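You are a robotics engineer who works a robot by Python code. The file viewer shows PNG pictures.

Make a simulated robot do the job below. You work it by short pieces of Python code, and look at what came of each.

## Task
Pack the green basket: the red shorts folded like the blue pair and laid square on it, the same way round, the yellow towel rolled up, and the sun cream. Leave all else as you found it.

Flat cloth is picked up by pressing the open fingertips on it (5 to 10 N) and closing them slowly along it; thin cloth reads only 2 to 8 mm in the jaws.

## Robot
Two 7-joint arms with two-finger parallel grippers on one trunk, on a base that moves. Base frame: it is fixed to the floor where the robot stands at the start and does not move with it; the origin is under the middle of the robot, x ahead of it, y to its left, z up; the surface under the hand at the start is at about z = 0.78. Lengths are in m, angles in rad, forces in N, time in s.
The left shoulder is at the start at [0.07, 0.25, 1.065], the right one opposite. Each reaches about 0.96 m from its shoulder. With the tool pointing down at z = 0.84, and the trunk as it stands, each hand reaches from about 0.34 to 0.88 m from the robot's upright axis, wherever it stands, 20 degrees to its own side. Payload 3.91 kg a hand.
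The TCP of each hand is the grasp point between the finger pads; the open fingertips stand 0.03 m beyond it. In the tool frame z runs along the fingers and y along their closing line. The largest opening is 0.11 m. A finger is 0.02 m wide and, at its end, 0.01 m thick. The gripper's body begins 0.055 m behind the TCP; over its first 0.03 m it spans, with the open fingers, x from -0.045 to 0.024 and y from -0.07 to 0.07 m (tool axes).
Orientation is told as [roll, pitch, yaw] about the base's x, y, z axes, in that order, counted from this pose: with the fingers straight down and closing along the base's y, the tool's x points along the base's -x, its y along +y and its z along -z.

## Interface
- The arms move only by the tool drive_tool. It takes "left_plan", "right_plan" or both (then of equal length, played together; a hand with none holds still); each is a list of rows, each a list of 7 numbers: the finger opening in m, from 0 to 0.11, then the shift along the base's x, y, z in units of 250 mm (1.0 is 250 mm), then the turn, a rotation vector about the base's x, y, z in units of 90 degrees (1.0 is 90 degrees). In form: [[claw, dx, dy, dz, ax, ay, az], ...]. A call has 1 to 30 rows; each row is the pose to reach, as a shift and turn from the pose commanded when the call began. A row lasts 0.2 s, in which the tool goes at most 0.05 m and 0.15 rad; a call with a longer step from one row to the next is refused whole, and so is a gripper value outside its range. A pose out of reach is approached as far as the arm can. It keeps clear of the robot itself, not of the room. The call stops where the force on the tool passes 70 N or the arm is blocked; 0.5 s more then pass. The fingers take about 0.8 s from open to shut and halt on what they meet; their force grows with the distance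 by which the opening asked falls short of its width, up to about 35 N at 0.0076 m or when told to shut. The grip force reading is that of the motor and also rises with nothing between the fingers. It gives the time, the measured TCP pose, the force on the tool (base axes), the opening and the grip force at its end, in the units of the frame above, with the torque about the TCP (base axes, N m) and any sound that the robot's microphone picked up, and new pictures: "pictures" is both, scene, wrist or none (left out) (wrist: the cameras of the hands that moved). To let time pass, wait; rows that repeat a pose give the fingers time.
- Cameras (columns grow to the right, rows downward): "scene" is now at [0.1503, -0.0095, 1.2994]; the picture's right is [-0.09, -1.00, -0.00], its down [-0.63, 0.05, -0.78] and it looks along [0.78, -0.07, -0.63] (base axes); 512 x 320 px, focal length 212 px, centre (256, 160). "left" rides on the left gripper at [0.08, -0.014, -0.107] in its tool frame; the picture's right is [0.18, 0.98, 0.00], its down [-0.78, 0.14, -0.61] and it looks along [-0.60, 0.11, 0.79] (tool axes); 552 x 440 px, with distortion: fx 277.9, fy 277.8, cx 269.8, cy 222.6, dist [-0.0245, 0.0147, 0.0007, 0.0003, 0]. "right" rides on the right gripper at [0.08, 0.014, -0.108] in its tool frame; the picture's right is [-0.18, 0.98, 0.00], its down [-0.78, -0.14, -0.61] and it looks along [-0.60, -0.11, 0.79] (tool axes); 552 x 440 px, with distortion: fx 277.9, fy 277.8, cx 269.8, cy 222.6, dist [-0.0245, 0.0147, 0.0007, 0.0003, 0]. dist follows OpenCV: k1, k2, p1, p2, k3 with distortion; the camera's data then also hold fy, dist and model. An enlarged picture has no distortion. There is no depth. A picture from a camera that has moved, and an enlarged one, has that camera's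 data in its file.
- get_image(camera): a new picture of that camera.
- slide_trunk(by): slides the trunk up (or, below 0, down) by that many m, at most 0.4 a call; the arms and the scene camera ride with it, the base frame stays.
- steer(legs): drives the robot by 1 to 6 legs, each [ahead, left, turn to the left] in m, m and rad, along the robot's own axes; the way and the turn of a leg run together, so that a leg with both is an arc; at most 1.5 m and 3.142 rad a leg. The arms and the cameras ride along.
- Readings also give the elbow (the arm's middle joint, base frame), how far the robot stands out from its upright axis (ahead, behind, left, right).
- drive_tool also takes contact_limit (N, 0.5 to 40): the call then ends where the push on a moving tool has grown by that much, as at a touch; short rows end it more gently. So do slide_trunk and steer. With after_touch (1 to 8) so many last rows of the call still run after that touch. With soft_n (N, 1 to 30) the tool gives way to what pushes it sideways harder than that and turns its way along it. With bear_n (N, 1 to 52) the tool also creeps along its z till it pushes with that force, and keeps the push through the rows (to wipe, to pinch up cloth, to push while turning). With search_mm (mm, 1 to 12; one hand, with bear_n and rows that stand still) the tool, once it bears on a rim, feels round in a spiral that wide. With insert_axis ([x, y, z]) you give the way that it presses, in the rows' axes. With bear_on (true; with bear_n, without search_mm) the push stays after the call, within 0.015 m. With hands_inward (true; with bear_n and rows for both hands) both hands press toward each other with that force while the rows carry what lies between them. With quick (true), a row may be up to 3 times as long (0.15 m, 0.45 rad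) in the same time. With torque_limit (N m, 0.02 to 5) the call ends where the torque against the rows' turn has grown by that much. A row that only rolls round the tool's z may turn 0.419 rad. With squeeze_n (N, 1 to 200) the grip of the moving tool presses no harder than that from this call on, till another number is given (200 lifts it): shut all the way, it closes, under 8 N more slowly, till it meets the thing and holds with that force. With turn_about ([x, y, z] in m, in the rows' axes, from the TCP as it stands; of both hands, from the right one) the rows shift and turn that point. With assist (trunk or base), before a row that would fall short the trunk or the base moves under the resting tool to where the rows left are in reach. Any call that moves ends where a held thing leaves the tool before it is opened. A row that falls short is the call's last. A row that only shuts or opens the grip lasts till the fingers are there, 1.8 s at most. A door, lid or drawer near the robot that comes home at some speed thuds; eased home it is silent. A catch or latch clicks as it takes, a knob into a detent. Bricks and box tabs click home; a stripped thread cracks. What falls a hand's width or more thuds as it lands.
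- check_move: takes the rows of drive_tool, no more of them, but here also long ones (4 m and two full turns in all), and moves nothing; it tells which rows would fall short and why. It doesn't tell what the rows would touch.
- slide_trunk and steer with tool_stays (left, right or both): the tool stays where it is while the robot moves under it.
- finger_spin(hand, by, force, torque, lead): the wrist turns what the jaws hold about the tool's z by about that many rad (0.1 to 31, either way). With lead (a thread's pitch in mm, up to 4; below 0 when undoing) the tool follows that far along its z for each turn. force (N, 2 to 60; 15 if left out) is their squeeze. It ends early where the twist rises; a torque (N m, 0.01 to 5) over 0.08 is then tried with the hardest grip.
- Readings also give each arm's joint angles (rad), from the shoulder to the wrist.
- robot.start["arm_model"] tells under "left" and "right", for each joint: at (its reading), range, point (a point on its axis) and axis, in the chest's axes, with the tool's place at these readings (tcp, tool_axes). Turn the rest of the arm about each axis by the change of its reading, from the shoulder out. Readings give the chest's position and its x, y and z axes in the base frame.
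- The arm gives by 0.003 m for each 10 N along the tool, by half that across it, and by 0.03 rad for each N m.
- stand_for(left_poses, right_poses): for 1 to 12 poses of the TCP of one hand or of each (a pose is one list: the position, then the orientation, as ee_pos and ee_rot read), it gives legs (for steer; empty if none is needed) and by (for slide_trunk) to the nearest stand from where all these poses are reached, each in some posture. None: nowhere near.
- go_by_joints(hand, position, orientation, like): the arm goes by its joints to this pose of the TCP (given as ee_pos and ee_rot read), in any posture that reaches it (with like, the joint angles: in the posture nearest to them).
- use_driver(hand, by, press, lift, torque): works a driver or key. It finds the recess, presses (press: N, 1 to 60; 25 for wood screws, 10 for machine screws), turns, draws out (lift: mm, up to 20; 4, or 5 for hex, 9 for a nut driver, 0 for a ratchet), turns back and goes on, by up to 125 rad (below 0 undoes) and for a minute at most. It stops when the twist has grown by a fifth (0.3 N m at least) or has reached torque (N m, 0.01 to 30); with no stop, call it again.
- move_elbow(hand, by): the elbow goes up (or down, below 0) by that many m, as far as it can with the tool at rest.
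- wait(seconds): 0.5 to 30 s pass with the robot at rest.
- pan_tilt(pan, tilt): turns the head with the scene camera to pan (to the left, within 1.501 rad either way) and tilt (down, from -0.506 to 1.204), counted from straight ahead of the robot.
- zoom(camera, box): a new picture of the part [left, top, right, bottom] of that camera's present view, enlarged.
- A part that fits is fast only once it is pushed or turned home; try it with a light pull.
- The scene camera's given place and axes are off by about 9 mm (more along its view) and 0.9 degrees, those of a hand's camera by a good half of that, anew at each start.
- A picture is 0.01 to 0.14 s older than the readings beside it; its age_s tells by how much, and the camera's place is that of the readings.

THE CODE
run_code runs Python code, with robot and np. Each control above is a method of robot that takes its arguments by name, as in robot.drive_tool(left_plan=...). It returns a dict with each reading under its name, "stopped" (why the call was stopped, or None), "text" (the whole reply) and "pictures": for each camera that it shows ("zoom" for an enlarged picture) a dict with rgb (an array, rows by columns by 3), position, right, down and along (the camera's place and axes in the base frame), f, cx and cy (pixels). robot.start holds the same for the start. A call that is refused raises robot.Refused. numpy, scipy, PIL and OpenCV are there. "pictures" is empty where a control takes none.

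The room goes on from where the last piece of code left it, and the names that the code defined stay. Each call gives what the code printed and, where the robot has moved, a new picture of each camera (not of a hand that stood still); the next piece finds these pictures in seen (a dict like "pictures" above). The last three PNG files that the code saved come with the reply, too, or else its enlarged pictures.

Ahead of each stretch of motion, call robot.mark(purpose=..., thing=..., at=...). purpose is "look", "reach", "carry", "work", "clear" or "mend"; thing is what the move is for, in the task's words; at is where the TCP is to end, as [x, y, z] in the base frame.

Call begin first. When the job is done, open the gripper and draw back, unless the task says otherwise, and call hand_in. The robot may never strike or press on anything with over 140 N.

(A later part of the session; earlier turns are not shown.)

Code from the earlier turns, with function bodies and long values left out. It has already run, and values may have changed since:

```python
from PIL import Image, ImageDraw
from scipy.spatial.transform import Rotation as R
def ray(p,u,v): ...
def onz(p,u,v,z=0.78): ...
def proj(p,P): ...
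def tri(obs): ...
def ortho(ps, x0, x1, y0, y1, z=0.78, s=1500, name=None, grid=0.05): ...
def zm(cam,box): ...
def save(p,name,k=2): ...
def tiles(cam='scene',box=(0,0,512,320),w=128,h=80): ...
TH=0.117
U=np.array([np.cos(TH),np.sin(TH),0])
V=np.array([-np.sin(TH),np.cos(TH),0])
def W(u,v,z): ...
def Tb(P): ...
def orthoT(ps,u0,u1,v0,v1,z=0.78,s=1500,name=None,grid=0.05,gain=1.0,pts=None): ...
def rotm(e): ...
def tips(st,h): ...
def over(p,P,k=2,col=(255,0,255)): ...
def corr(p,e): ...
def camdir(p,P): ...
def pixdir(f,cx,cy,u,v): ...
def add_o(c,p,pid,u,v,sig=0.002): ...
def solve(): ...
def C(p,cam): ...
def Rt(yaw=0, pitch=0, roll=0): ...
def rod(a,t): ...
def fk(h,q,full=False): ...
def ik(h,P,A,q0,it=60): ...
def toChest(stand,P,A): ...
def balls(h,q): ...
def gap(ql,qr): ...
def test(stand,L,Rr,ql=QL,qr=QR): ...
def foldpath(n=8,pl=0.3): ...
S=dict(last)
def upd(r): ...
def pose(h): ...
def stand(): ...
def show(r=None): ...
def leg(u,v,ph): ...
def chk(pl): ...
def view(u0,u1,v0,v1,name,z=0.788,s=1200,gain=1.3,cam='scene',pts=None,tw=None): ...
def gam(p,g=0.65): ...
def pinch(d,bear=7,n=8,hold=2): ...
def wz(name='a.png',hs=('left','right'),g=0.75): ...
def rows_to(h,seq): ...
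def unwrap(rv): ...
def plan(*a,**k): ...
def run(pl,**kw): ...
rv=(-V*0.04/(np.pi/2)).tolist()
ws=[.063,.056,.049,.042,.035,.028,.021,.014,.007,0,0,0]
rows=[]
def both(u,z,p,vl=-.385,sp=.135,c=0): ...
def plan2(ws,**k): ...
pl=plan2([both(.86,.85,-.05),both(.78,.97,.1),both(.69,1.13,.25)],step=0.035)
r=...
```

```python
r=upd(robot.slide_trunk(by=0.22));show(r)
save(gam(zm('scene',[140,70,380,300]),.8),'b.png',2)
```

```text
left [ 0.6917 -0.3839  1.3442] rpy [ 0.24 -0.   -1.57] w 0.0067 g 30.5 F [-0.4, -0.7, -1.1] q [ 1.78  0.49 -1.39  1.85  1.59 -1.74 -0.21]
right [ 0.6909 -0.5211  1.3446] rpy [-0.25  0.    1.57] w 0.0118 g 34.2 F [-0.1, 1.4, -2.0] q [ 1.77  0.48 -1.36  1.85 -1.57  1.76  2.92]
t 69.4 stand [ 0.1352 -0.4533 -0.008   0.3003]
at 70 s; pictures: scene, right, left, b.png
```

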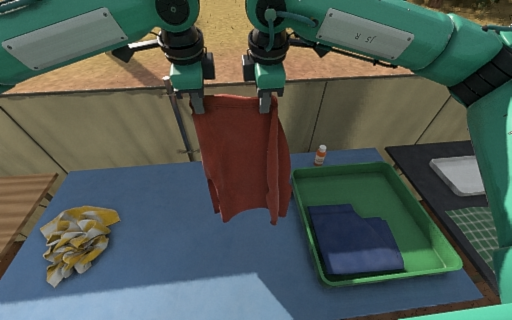

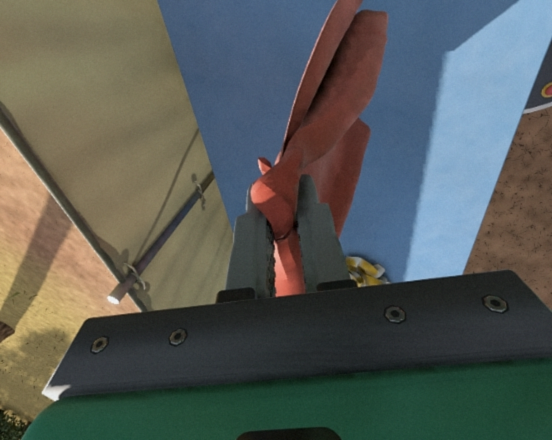

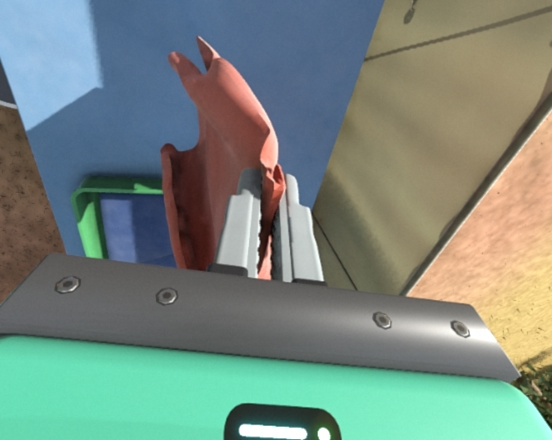

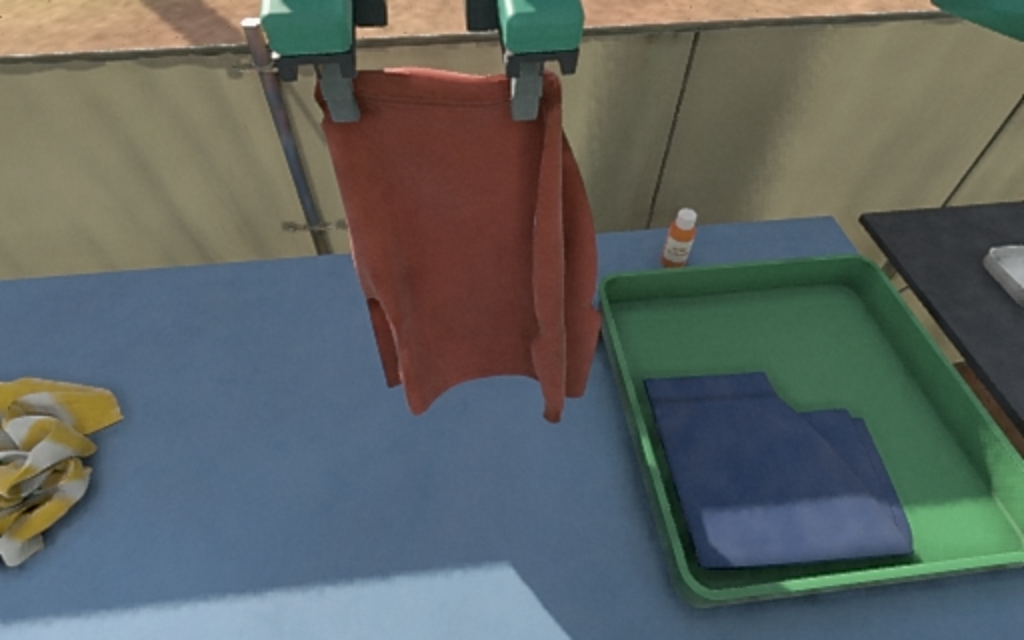

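```python
zs=C(zm('scene',[190,160,310,235]),'scene');zl=C(zm('left',[110,10,310,190]),'left');zr=C(zm('right',[250,0,450,190]),'right')
save(gam(zs),'a.png',2);save(np.hstack([gam(zl),gam(zr)]),'b.png',1.3)
print(zs['rgb'].shape,zl['rgb'].shape)
ps=C(seen['scene'],'scene');pl_=C(seen['left'],'left')
for nm,a,b in [('near R',(274,224),(168,147)),('near L',(225,222),(172,55)),('far L',(215,213),(199,38))]:
    X,e=tri([(ps,*a),(pl_,*b)]);print(nm,Tb(X),e)
```

```text
(320, 512, 3) (443, 552, 3)
near R [ 0.6246 -0.5669  0.8761] [np.float64(0.0007784525671512864), np.float64(0.0007784525671517959)]
near L [ 0.6378 -0.3941  0.904 ] [np.float64(0.0003434933298459928), np.float64(0.0003434933298460796)]
far L [ 0.6785 -0.3614  0.9034] [np.float64(0.002259208848816432), np.float64(0.0022592088488163475)]
at 74 s; pictures: a.png, b.png
```

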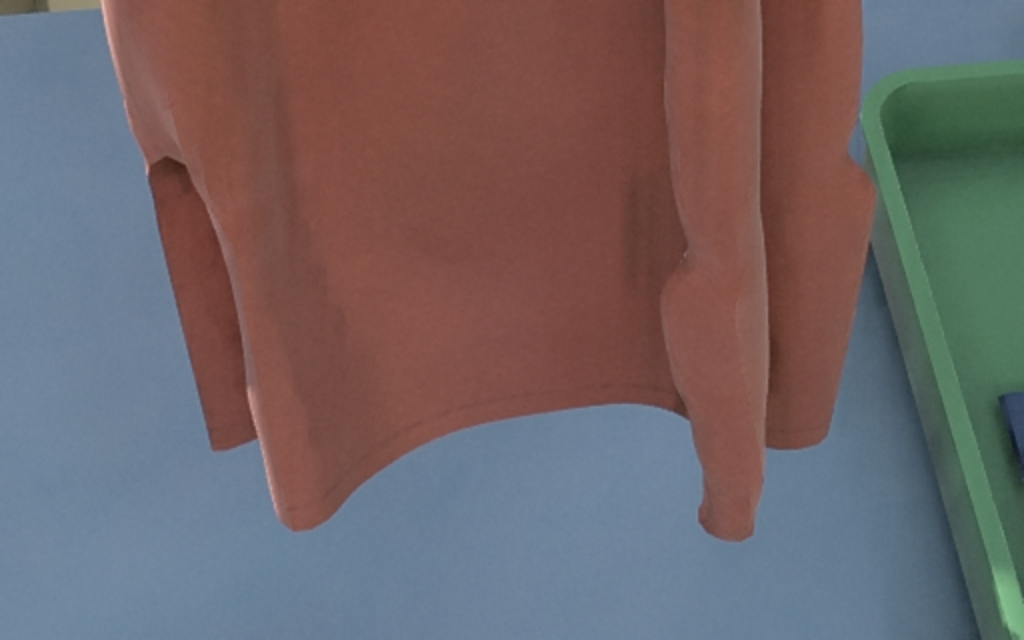

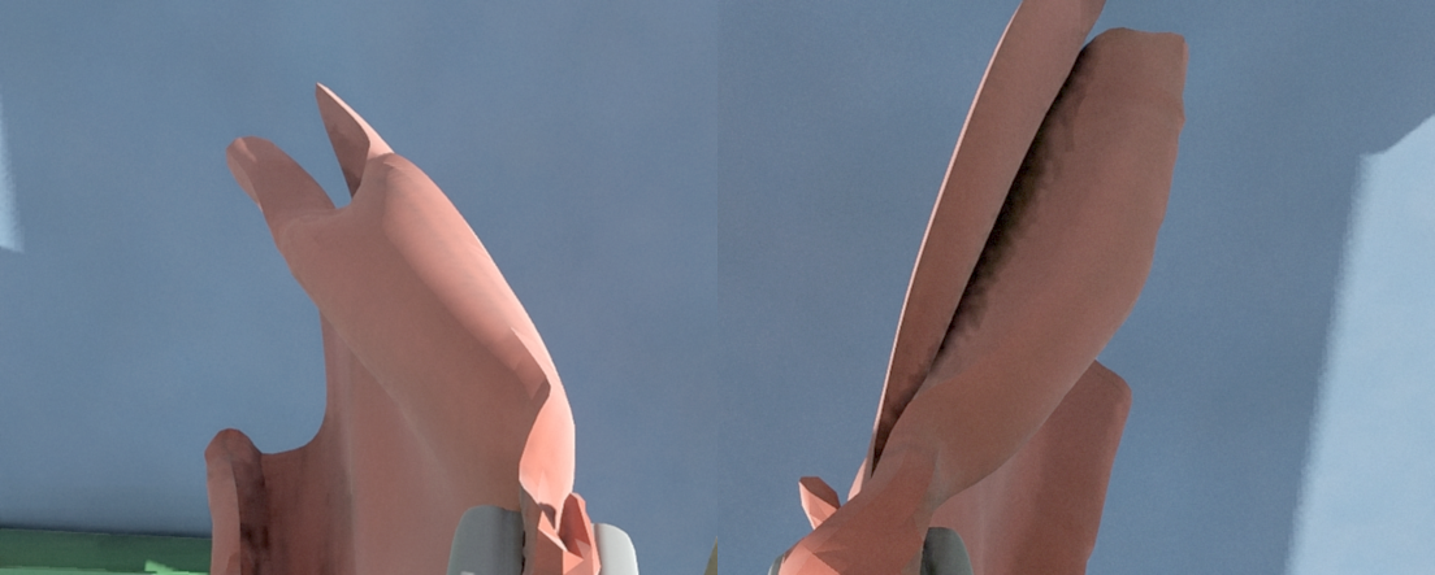

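```python
robot.mark(purpose='carry',thing='red shorts',at=W(.70,-.84,1.35).tolist())
r=upd(robot.slide_trunk(by=0.02))
r=upd(robot.steer(legs=[leg(-0.10,-0.78,0.0)]));show(r)
Tb1=view(0.38,1.0,-1.25,-0.62,'a.png',z=0.805,s=1500,gain=1.5)
pl=plan2([both(.60,1.36,.25,vl=-.79,sp=.137),both(.705,1.315,.25,vl=-.84,sp=.137)],step=0.03)
chk(pl)
```

```text
left [ 0.4535 -0.7049  1.3649] rpy [ 0.24 -0.   -1.57] w 0.0067 g 30.2 F [0.3, -1.4, -1.2] q [ 1.79  0.5  -1.39  1.85  1.59 -1.74 -0.21]
right [ 0.4533 -0.8423  1.3656] rpy [-0.25  0.    1.58] w 0.0118 g 34.2 F [-0.1, 1.2, -2.4] q [ 1.77  0.48 -1.36  1.85 -1.57  1.76  2.92]
t 78.3 stand [-0.1003 -0.7726 -0.002   0.3201]
12 rows: every row is in reach
at 81 s; pictures: scene, right, left, a.png
```

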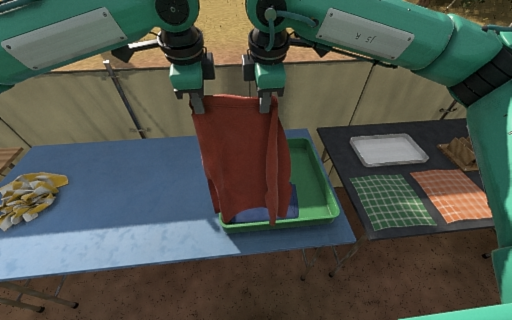

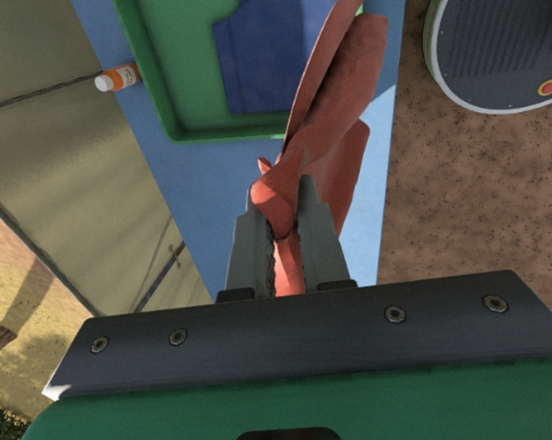

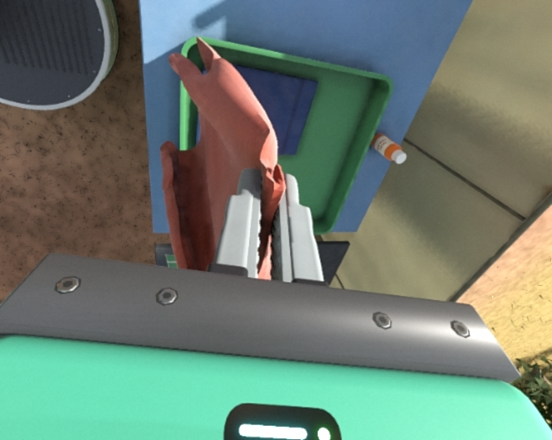

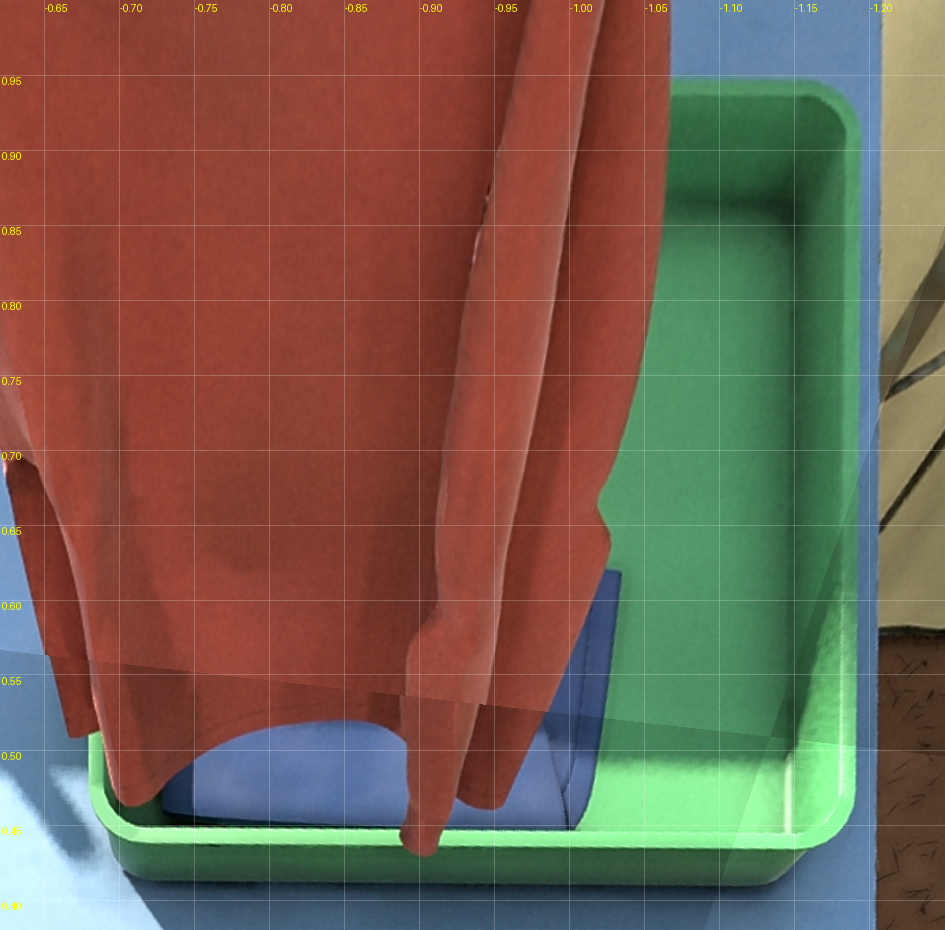

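```python
pl=plan2([both(.60,1.365,.25,vl=-.785,sp=.137),both(.70,1.365,.25,vl=-.835,sp=.137)],step=0.03)
if chk(pl):
    r=run(pl)
    r=upd(robot.slide_trunk(by=-0.105));show(r)
    def three(n='a.png'):
        save(gam(zm('scene',[190,110,370,235]),.8),n,2)
        save(np.hstack([gam(zm('left',[90,0,330,230]),.8),gam(zm('right',[200,0,440,230]),.8)]),'b.png',1.4)
    three()
```

```text
11 rows: every row is in reach
left [ 0.7014 -0.8366  1.2613] rpy [ 0.25  0.   -1.57] w 0.0067 g 29.9 F [-0.4, 0.0, -1.1] q [ 1.8  -0.24 -1.48  0.38  1.47 -1.58 -0.95]
right [ 0.6993 -0.9727  1.2605] rpy [-0.25  0.    1.57] w 0.0118 g 34.5 F [-0.1, 0.4, -2.2] q [ 1.74  0.39 -1.42  0.98 -1.7   1.63  2.15]
t 87.3 stand [-0.1002 -0.7725 -0.002   0.2153]
at 89 s; pictures: scene, right, left, a.png, b.png
```

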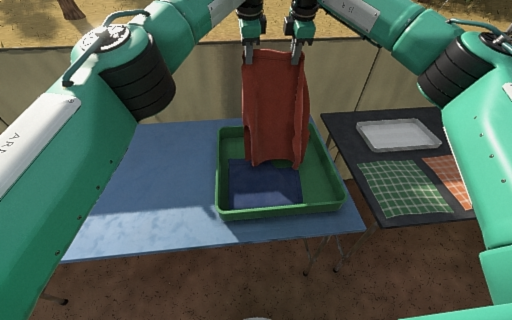

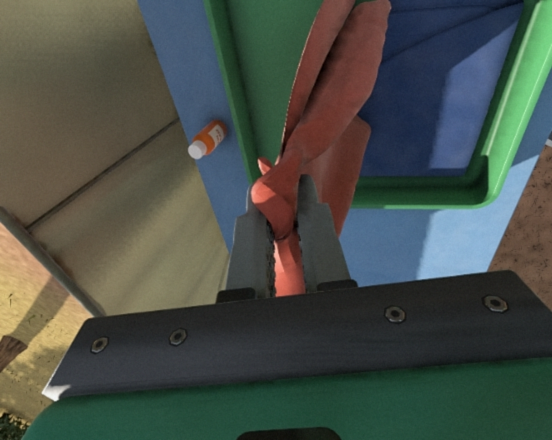

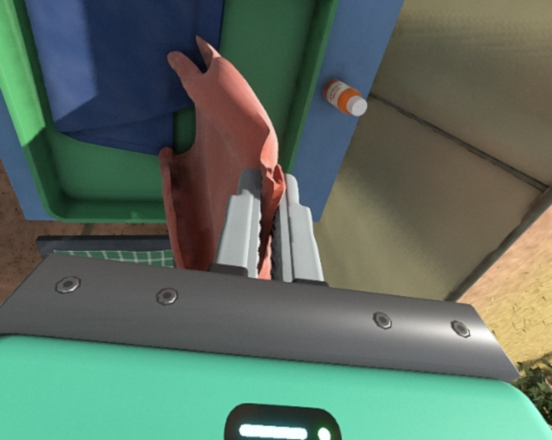

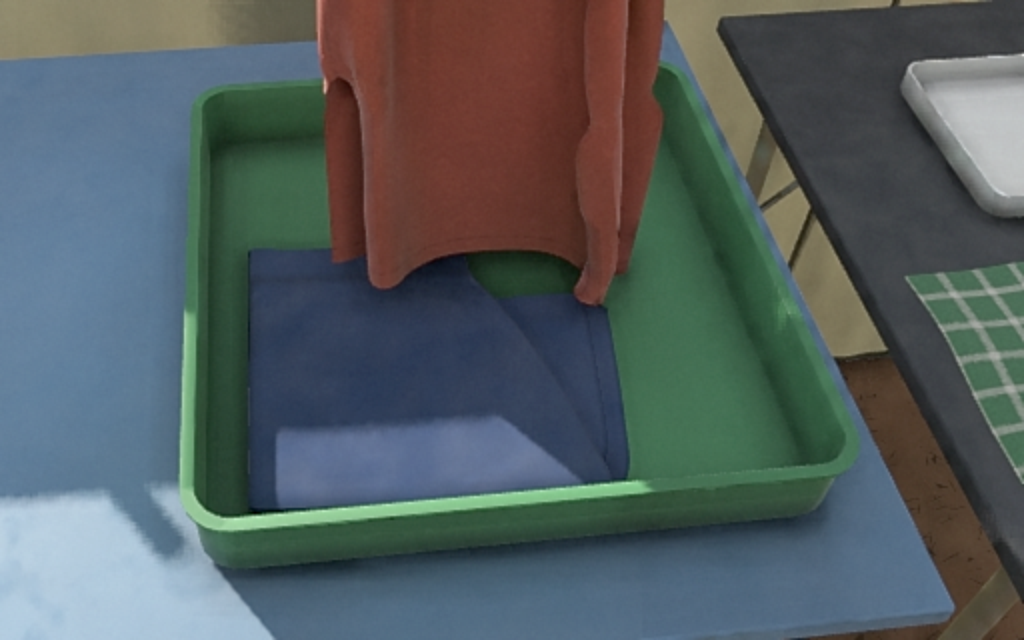

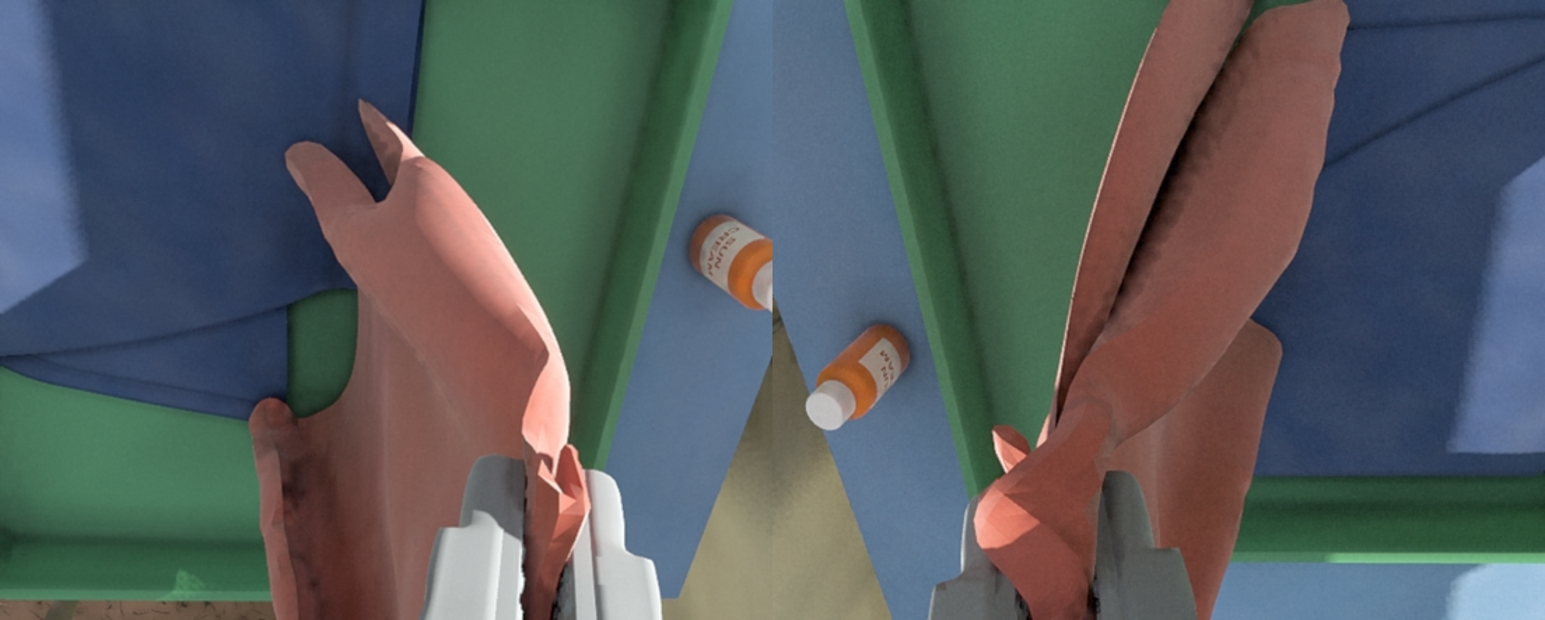

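```python
BL=C(zm('left',[310,60,385,125]),'left');BR=C(zm('right',[170,105,245,170]),'right')
save(np.hstack([BL['rgb'],BR['rgb']]),'c.png',1)
WL=C(tiles('left',(0,0,400,240),184,147),'left');WR=C(tiles('right',(150,0,552,240),184,147),'right')
pl=plan2([both(.69,1.255,.25,vl=-.79,sp=.137),both(.655,1.252,.25,vl=-.755,sp=.137)],step=0.018)
r=run(pl);show(r)
three()
```

```text
["left joints allow a turn about the tool's z of: [2.269, -3.665]", "right joints allow a turn about the tool's z of: [0.698, -5.236]"]
left [ 0.6536 -0.7531  1.2506] rpy [ 0.25  0.   -1.57] w 0.0067 g 30.0 F [-0.2, -1.4, -1.4] q [ 1.75  0.16 -1.44  1.04  1.45 -1.64 -0.7 ]
right [ 0.6557 -0.8913  1.2515] rpy [-0.25  0.    1.57] w 0.0118 g 34.3 F [0.1, 2.0, -1.6] q [ 1.73  0.35 -1.41  1.17 -1.7   1.65  2.37]
t 91.3 stand [-0.1002 -0.7725 -0.001   0.2152]
at 92 s; pictures: scene, right, left, c.png, a.png, b.png
```

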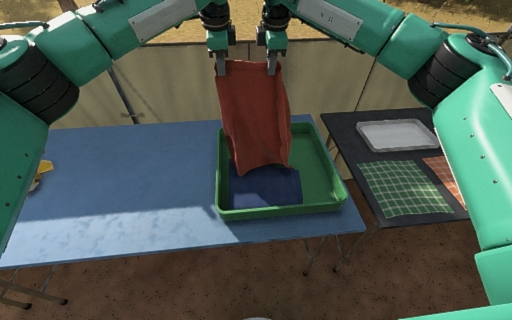

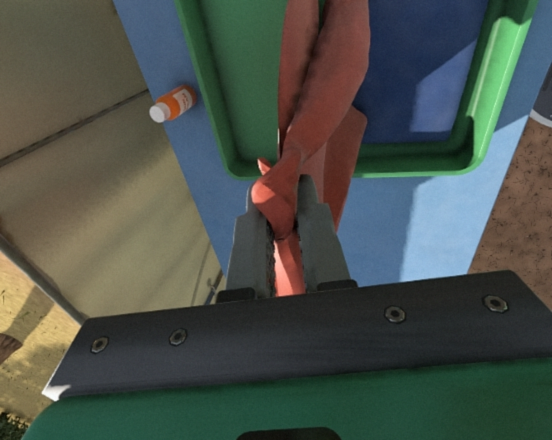

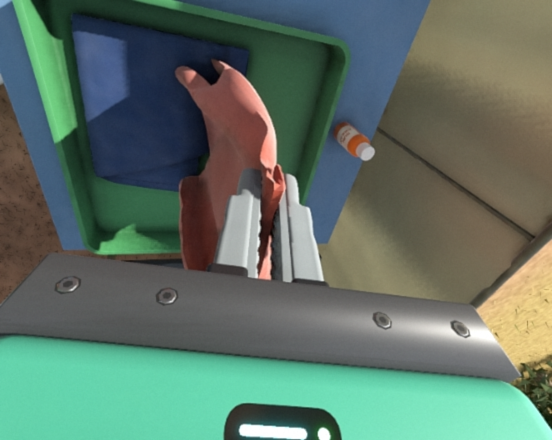

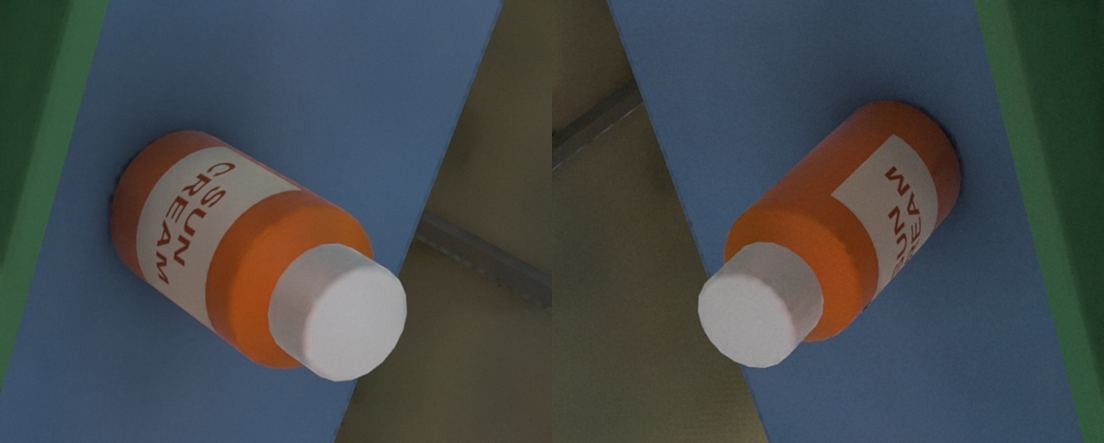

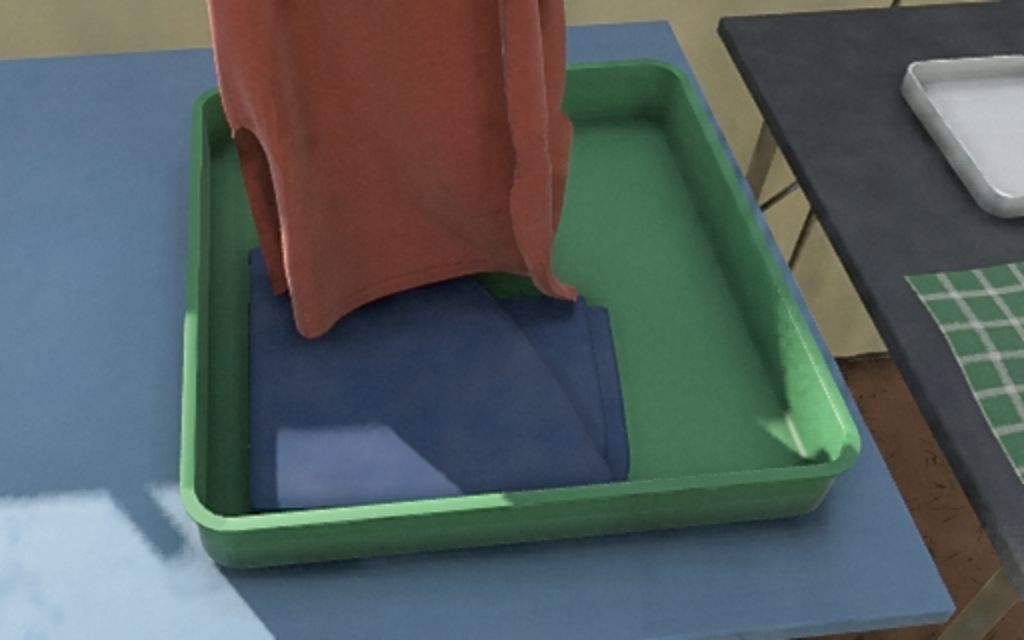

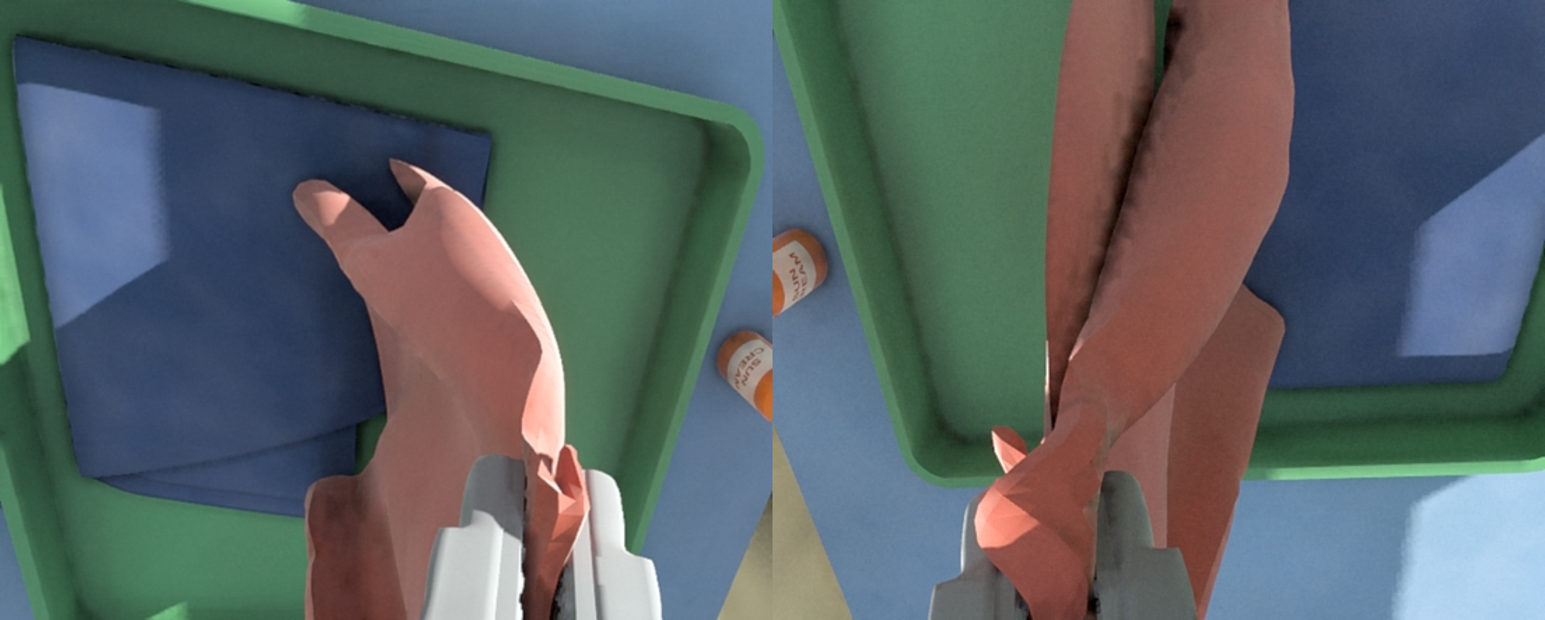

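```python
pl=plan2([both(.615,1.24,.25,vl=-.745,sp=.137),both(.575,1.207,.25,vl=-.742,sp=.137),both(.53,1.163,.25,vl=-.742,sp=.137)],step=0.022)
if chk(pl):
    robot.mark(purpose='work',thing='red shorts',at=W(.53,-.742,1.163).tolist())
    r=run(pl);show(r)
    three()
```

```text
9 rows: every row is in reach
["left joints allow a turn about the tool's z of: [2.618, -3.491]", "right joints allow a turn about the tool's z of: [0.175, -5.76]"]
left [ 0.529  -0.7409  1.1633] rpy [ 0.25 -0.01 -1.57] w 0.0067 g 30.2 F [0.2, -0.8, -1.1] q [ 1.65  0.38 -1.5   1.65  1.41 -1.58 -0.32]
right [ 0.5293 -0.8791  1.1628] rpy [-0.25 -0.    1.57] w 0.0118 g 34.2 F [-0.3, 1.9, -1.3] q [ 1.61  0.54 -1.44  1.73 -1.75  1.61  2.74]
t 94.3 stand [-0.1002 -0.7725 -0.001   0.2159]
at 95 s; pictures: scene, right, left, a.png, b.png
```

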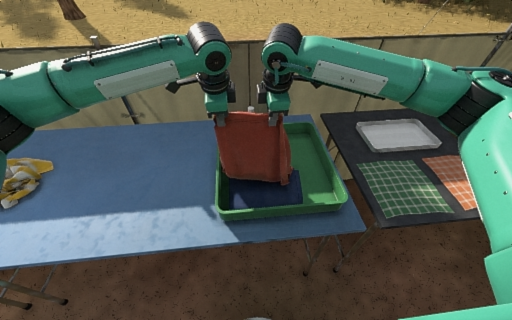

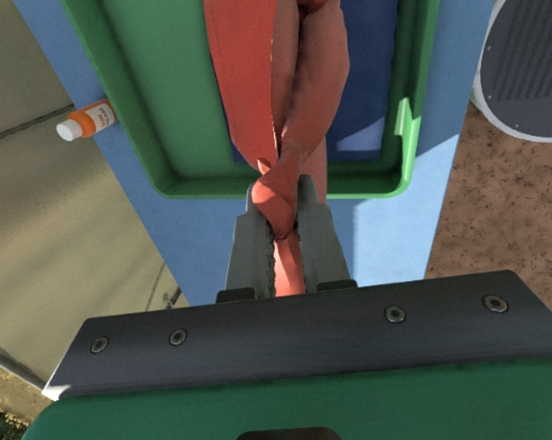

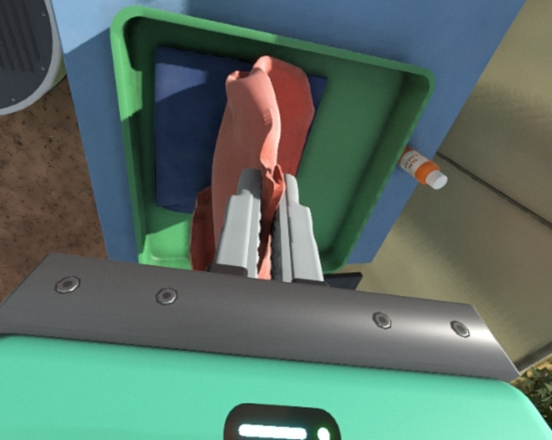

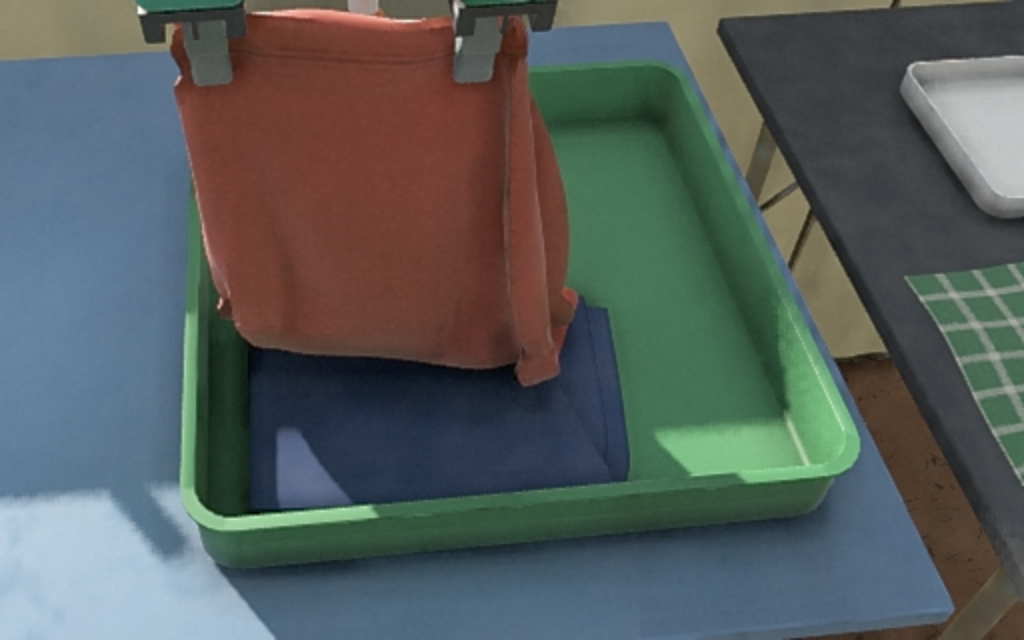

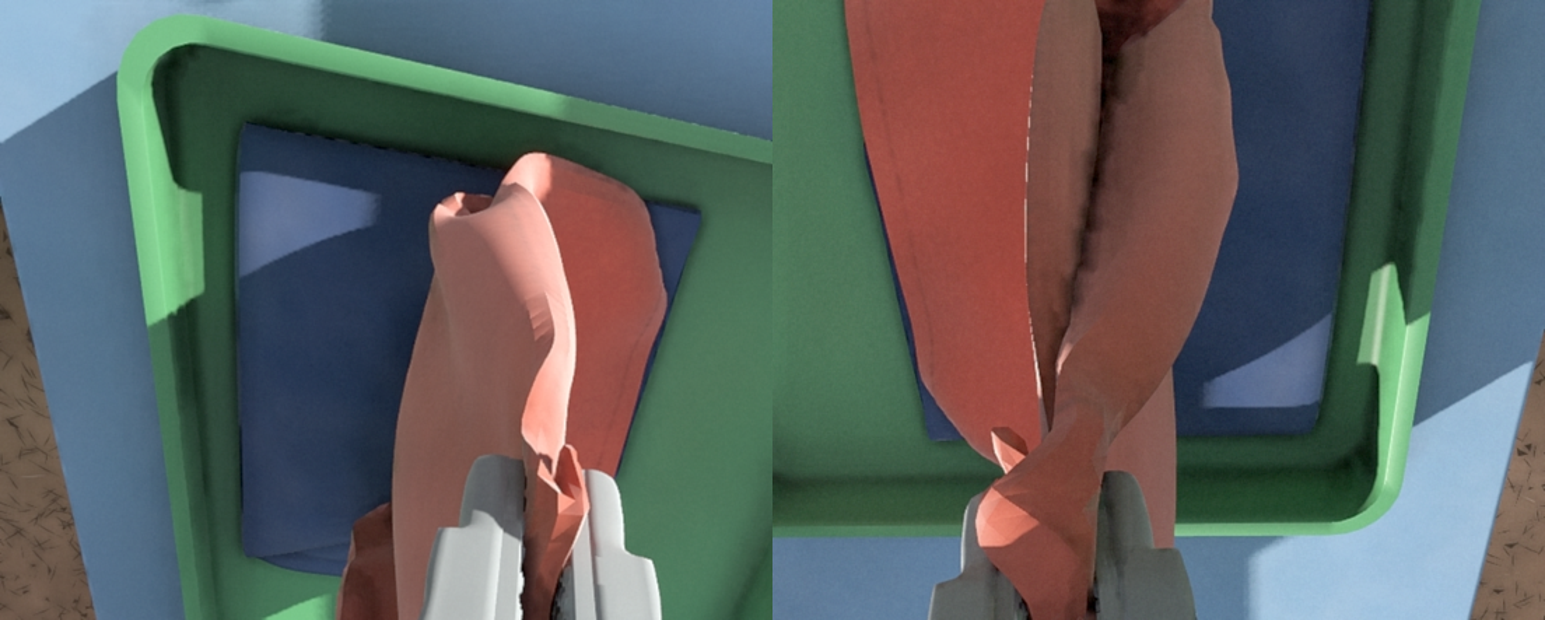

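```python
a=orthoT(C(tiles('left',(100,0,460,280),184,147),'left'),0.4,0.8,-1.1,-0.66,z=0.81,s=1600,name='l.png',gain=1.3)
b=orthoT(C(tiles('right',(150,0,460,280),184,147),'right'),0.4,0.8,-1.1,-0.66,z=0.81,s=1600,name='r.png',gain=1.3)
Image.fromarray(np.hstack([np.array(Image.open('l.png')),np.array(Image.open('r.png'))])).save('a.png')
save(gam(zm('scene',[215,150,315,212]),.7),'b.png',2.2)
X,e=tri([(BL,353,328),(BR,743-552,318)]);print('cap top',Tb(X),e)
print(Tb(onz(BL,182,205,0.782)),Tb(onz(BR,900-552,163,0.782)))
```

```text
cap top [ 0.9726 -0.8662  0.9019] [np.float64(0.0007006433131120706), np.float64(0.0007006433131121231)]
[ 0.976  -0.8652  0.782 ] [ 0.973  -0.8674  0.782 ]
at 95 s; pictures: r.png, a.png, b.png
```

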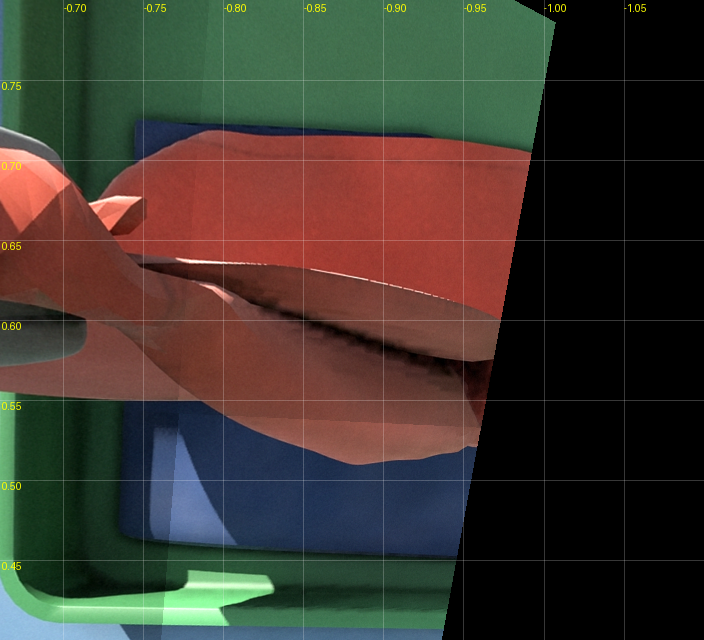

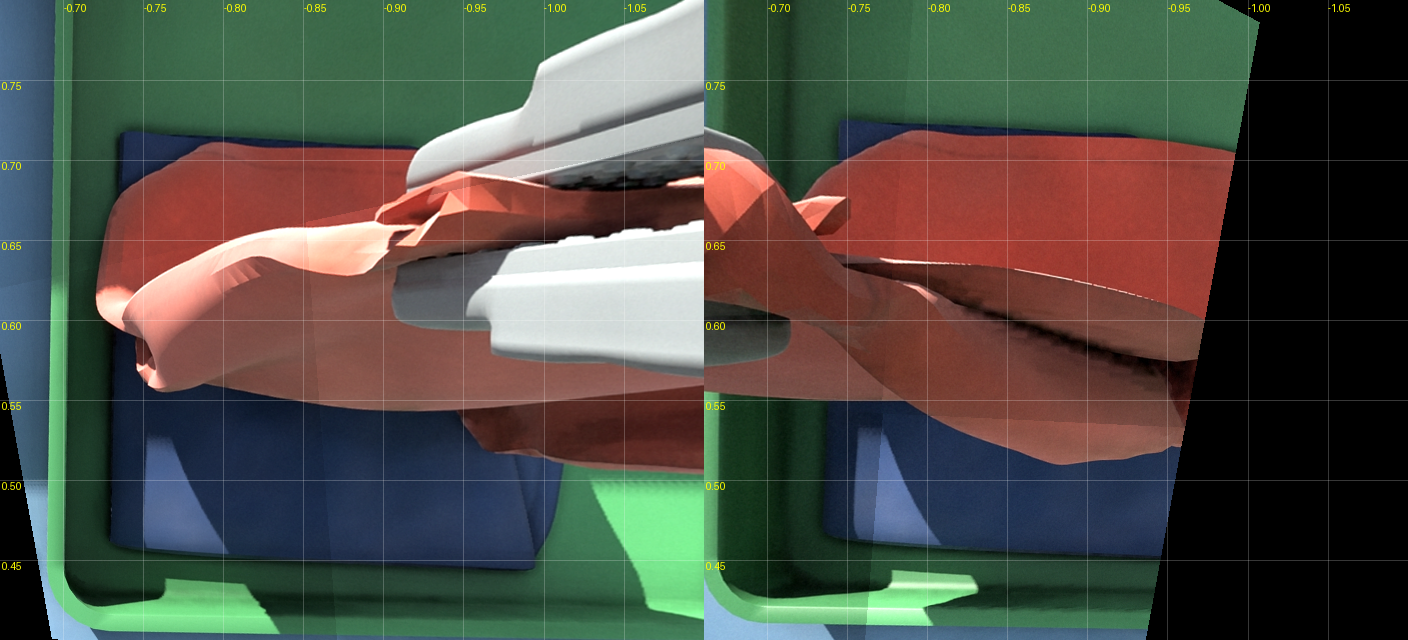

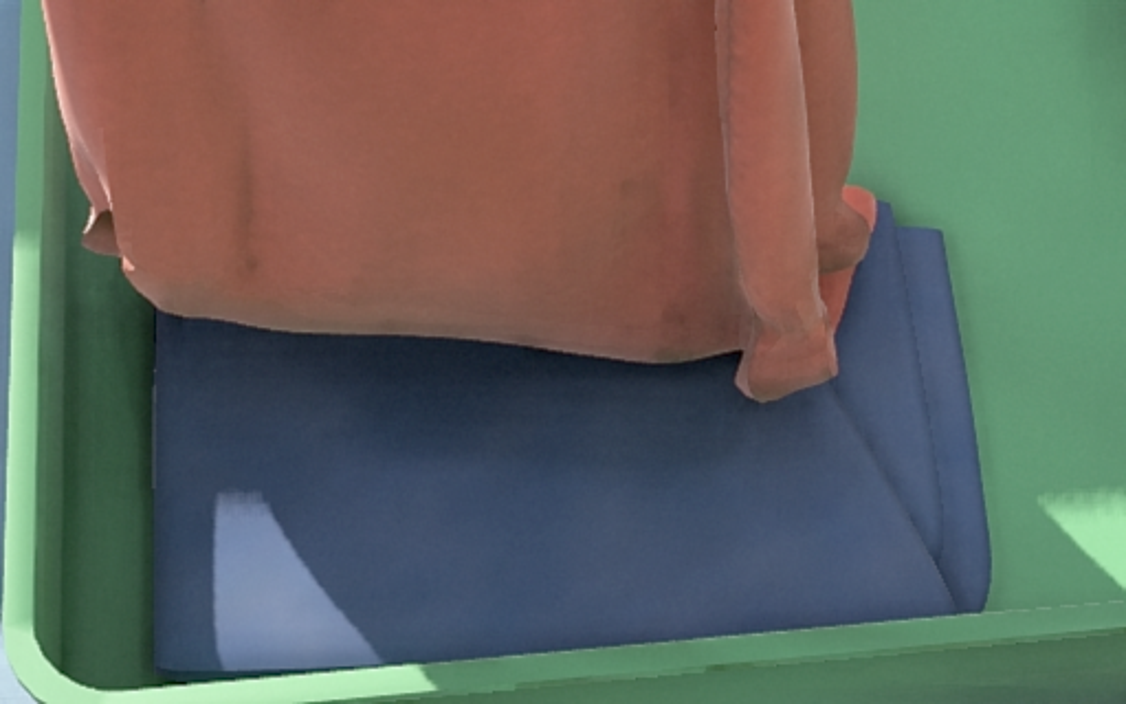

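```python
pl=plan2([both(.48,1.17,.12,vl=-.748,sp=.137),both(.435,1.16,0.0,vl=-.752,sp=.137)],step=0.022)
def sides(z=0.815,n='a.png'):
    orthoT(C(tiles('left',(100,0,460,280),184,147),'left'),0.38,0.8,-1.1,-0.66,z=z,s=1600,name='l.png',gain=1.3)
    orthoT(C(tiles('right',(100,0,460,280),184,147),'right'),0.38,0.8,-1.1,-0.66,z=z,s=1600,name='r.png',gain=1.3)
    Image.fromarray(np.hstack([np.array(Image.open('l.png')),np.array(Image.open('r.png'))])).save(n)
    import os;os.remove('l.png');os.remove('r.png')
if chk(pl):
    r=run(pl);show(r)
    sides();save(gam(zm('scene',[205,140,325,215]),.7),'b.png',2.2)
```

```text
6 rows: every row is in reach
["left joints allow a turn about the tool's z of: [2.793, -3.142]", "right joints allow a turn about the tool's z of: [0.175, -5.76]"]
left [ 0.4356 -0.753   1.16  ] rpy [ 0.    0.   -1.57] w 0.007 g 30.5 F [-0.3, 0.0, -1.1] q [ 1.63  0.38 -1.45  1.78  1.65 -1.7  -0.17]
right [ 0.4358 -0.8881  1.1598] rpy [0.   0.   1.57] w 0.01 g 27.5 F [0.4, 0.4, -1.8] q [ 1.6   0.6  -1.41  1.88 -1.5   1.73  2.86]
t 97.1 stand [-0.1002 -0.7725 -0.002   0.2143]
at 98 s; pictures: scene, right, left, a.png, b.png
```

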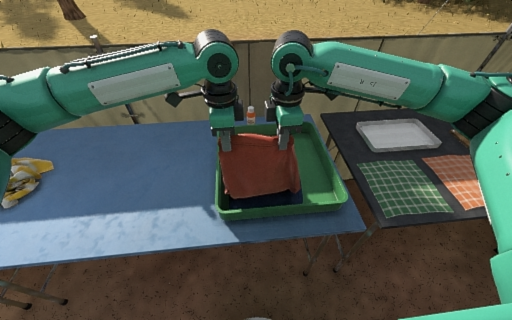

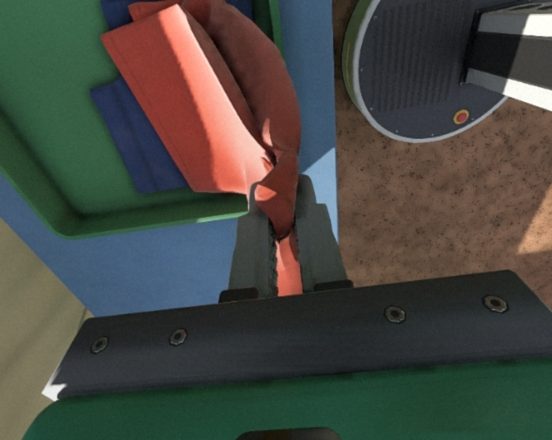

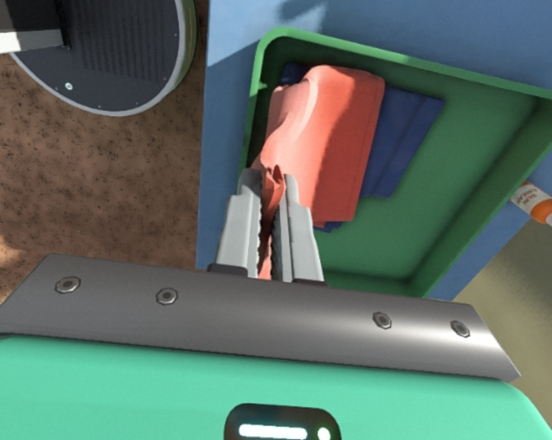

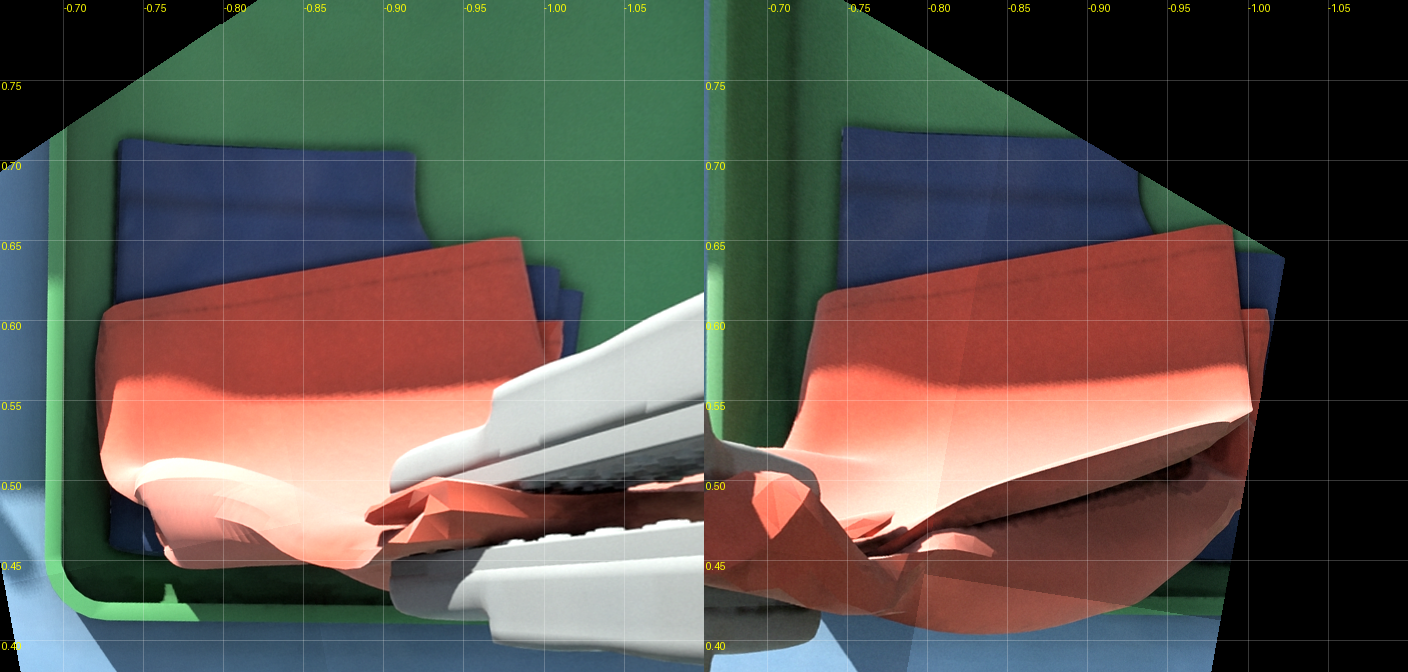

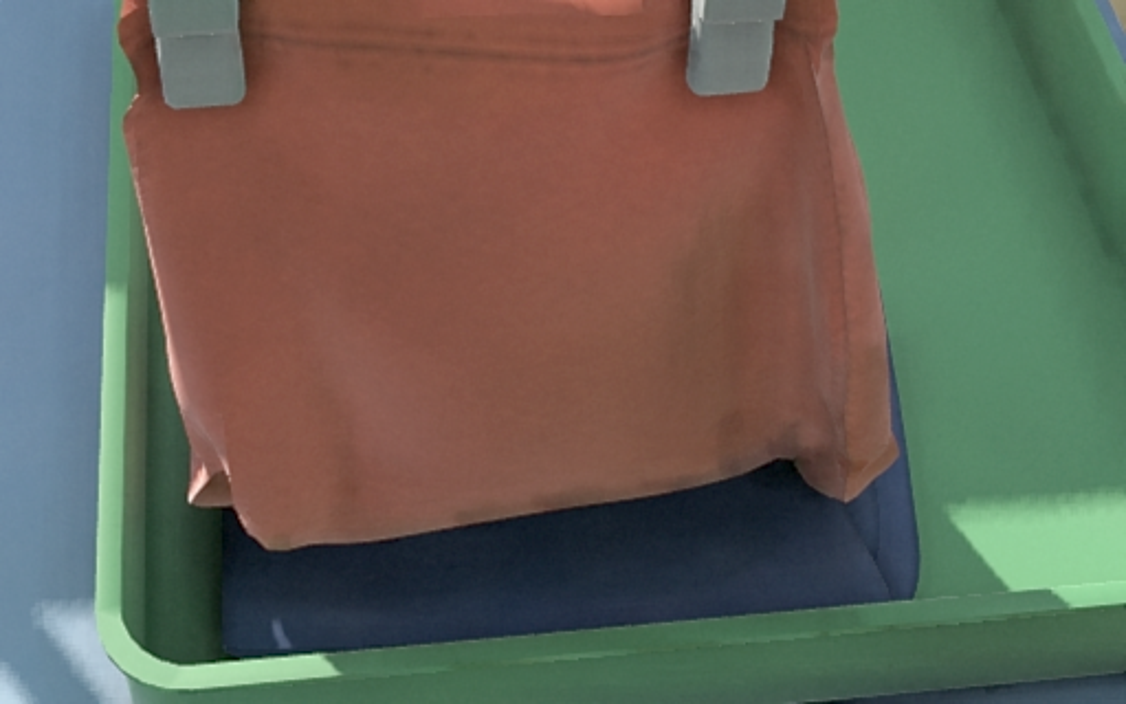

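```python
def bar(u,v,z,p=0,yaw=0,roll=0,sp=.136,c=0):
    G=R.from_euler('z',yaw).as_matrix()@R.from_euler('x',roll).as_matrix()
    Gw=R.from_euler('z',TH).as_matrix()@G@R.from_euler('z',-TH).as_matrix()
    d=G@[0,sp/2,0];m=np.array([u,v,z])
    return (tuple(m+d),Gw@Rt(yaw=-1.571,pitch=p),c),(tuple(m-d),Gw@Rt(yaw=1.571,pitch=p),c)
pl=plan2([bar(.437,-.82,1.14,yaw=-.2,roll=-.05),bar(.445,-.815,1.10,yaw=-.25,roll=-.06)],step=0.02,rot=0.1)
if chk(pl):
    r=run(pl);show(r)
    sides();save(gam(zm('scene',[205,140,325,215]),.7),'b.png',2.2)
```

```text
6 rows: every row is in reach
["left joints allow a turn about the tool's z of: [2.443, -3.491]", "right joints allow a turn about the tool's z of: [0.175, -6.109]"]
left [ 0.4622 -0.7489  1.0953] rpy [-0.   -0.06 -1.82] w 0.0067 g 29.9 F [-0.8, -0.7, -0.3] q [ 1.52  0.4  -1.48  1.72  1.56 -1.59 -0.51]
right [ 0.4289 -0.8809  1.1041] rpy [0.   0.06 1.33] w 0.0097 g 27.2 F [-0.1, 1.3, -1.6] q [ 2.15  0.39 -2.26  1.9  -1.14  1.09  3.01]
t 99.6 stand [-0.1002 -0.7725 -0.002   0.2148]
at 100 s; pictures: scene, right, left, a.png, b.png
```

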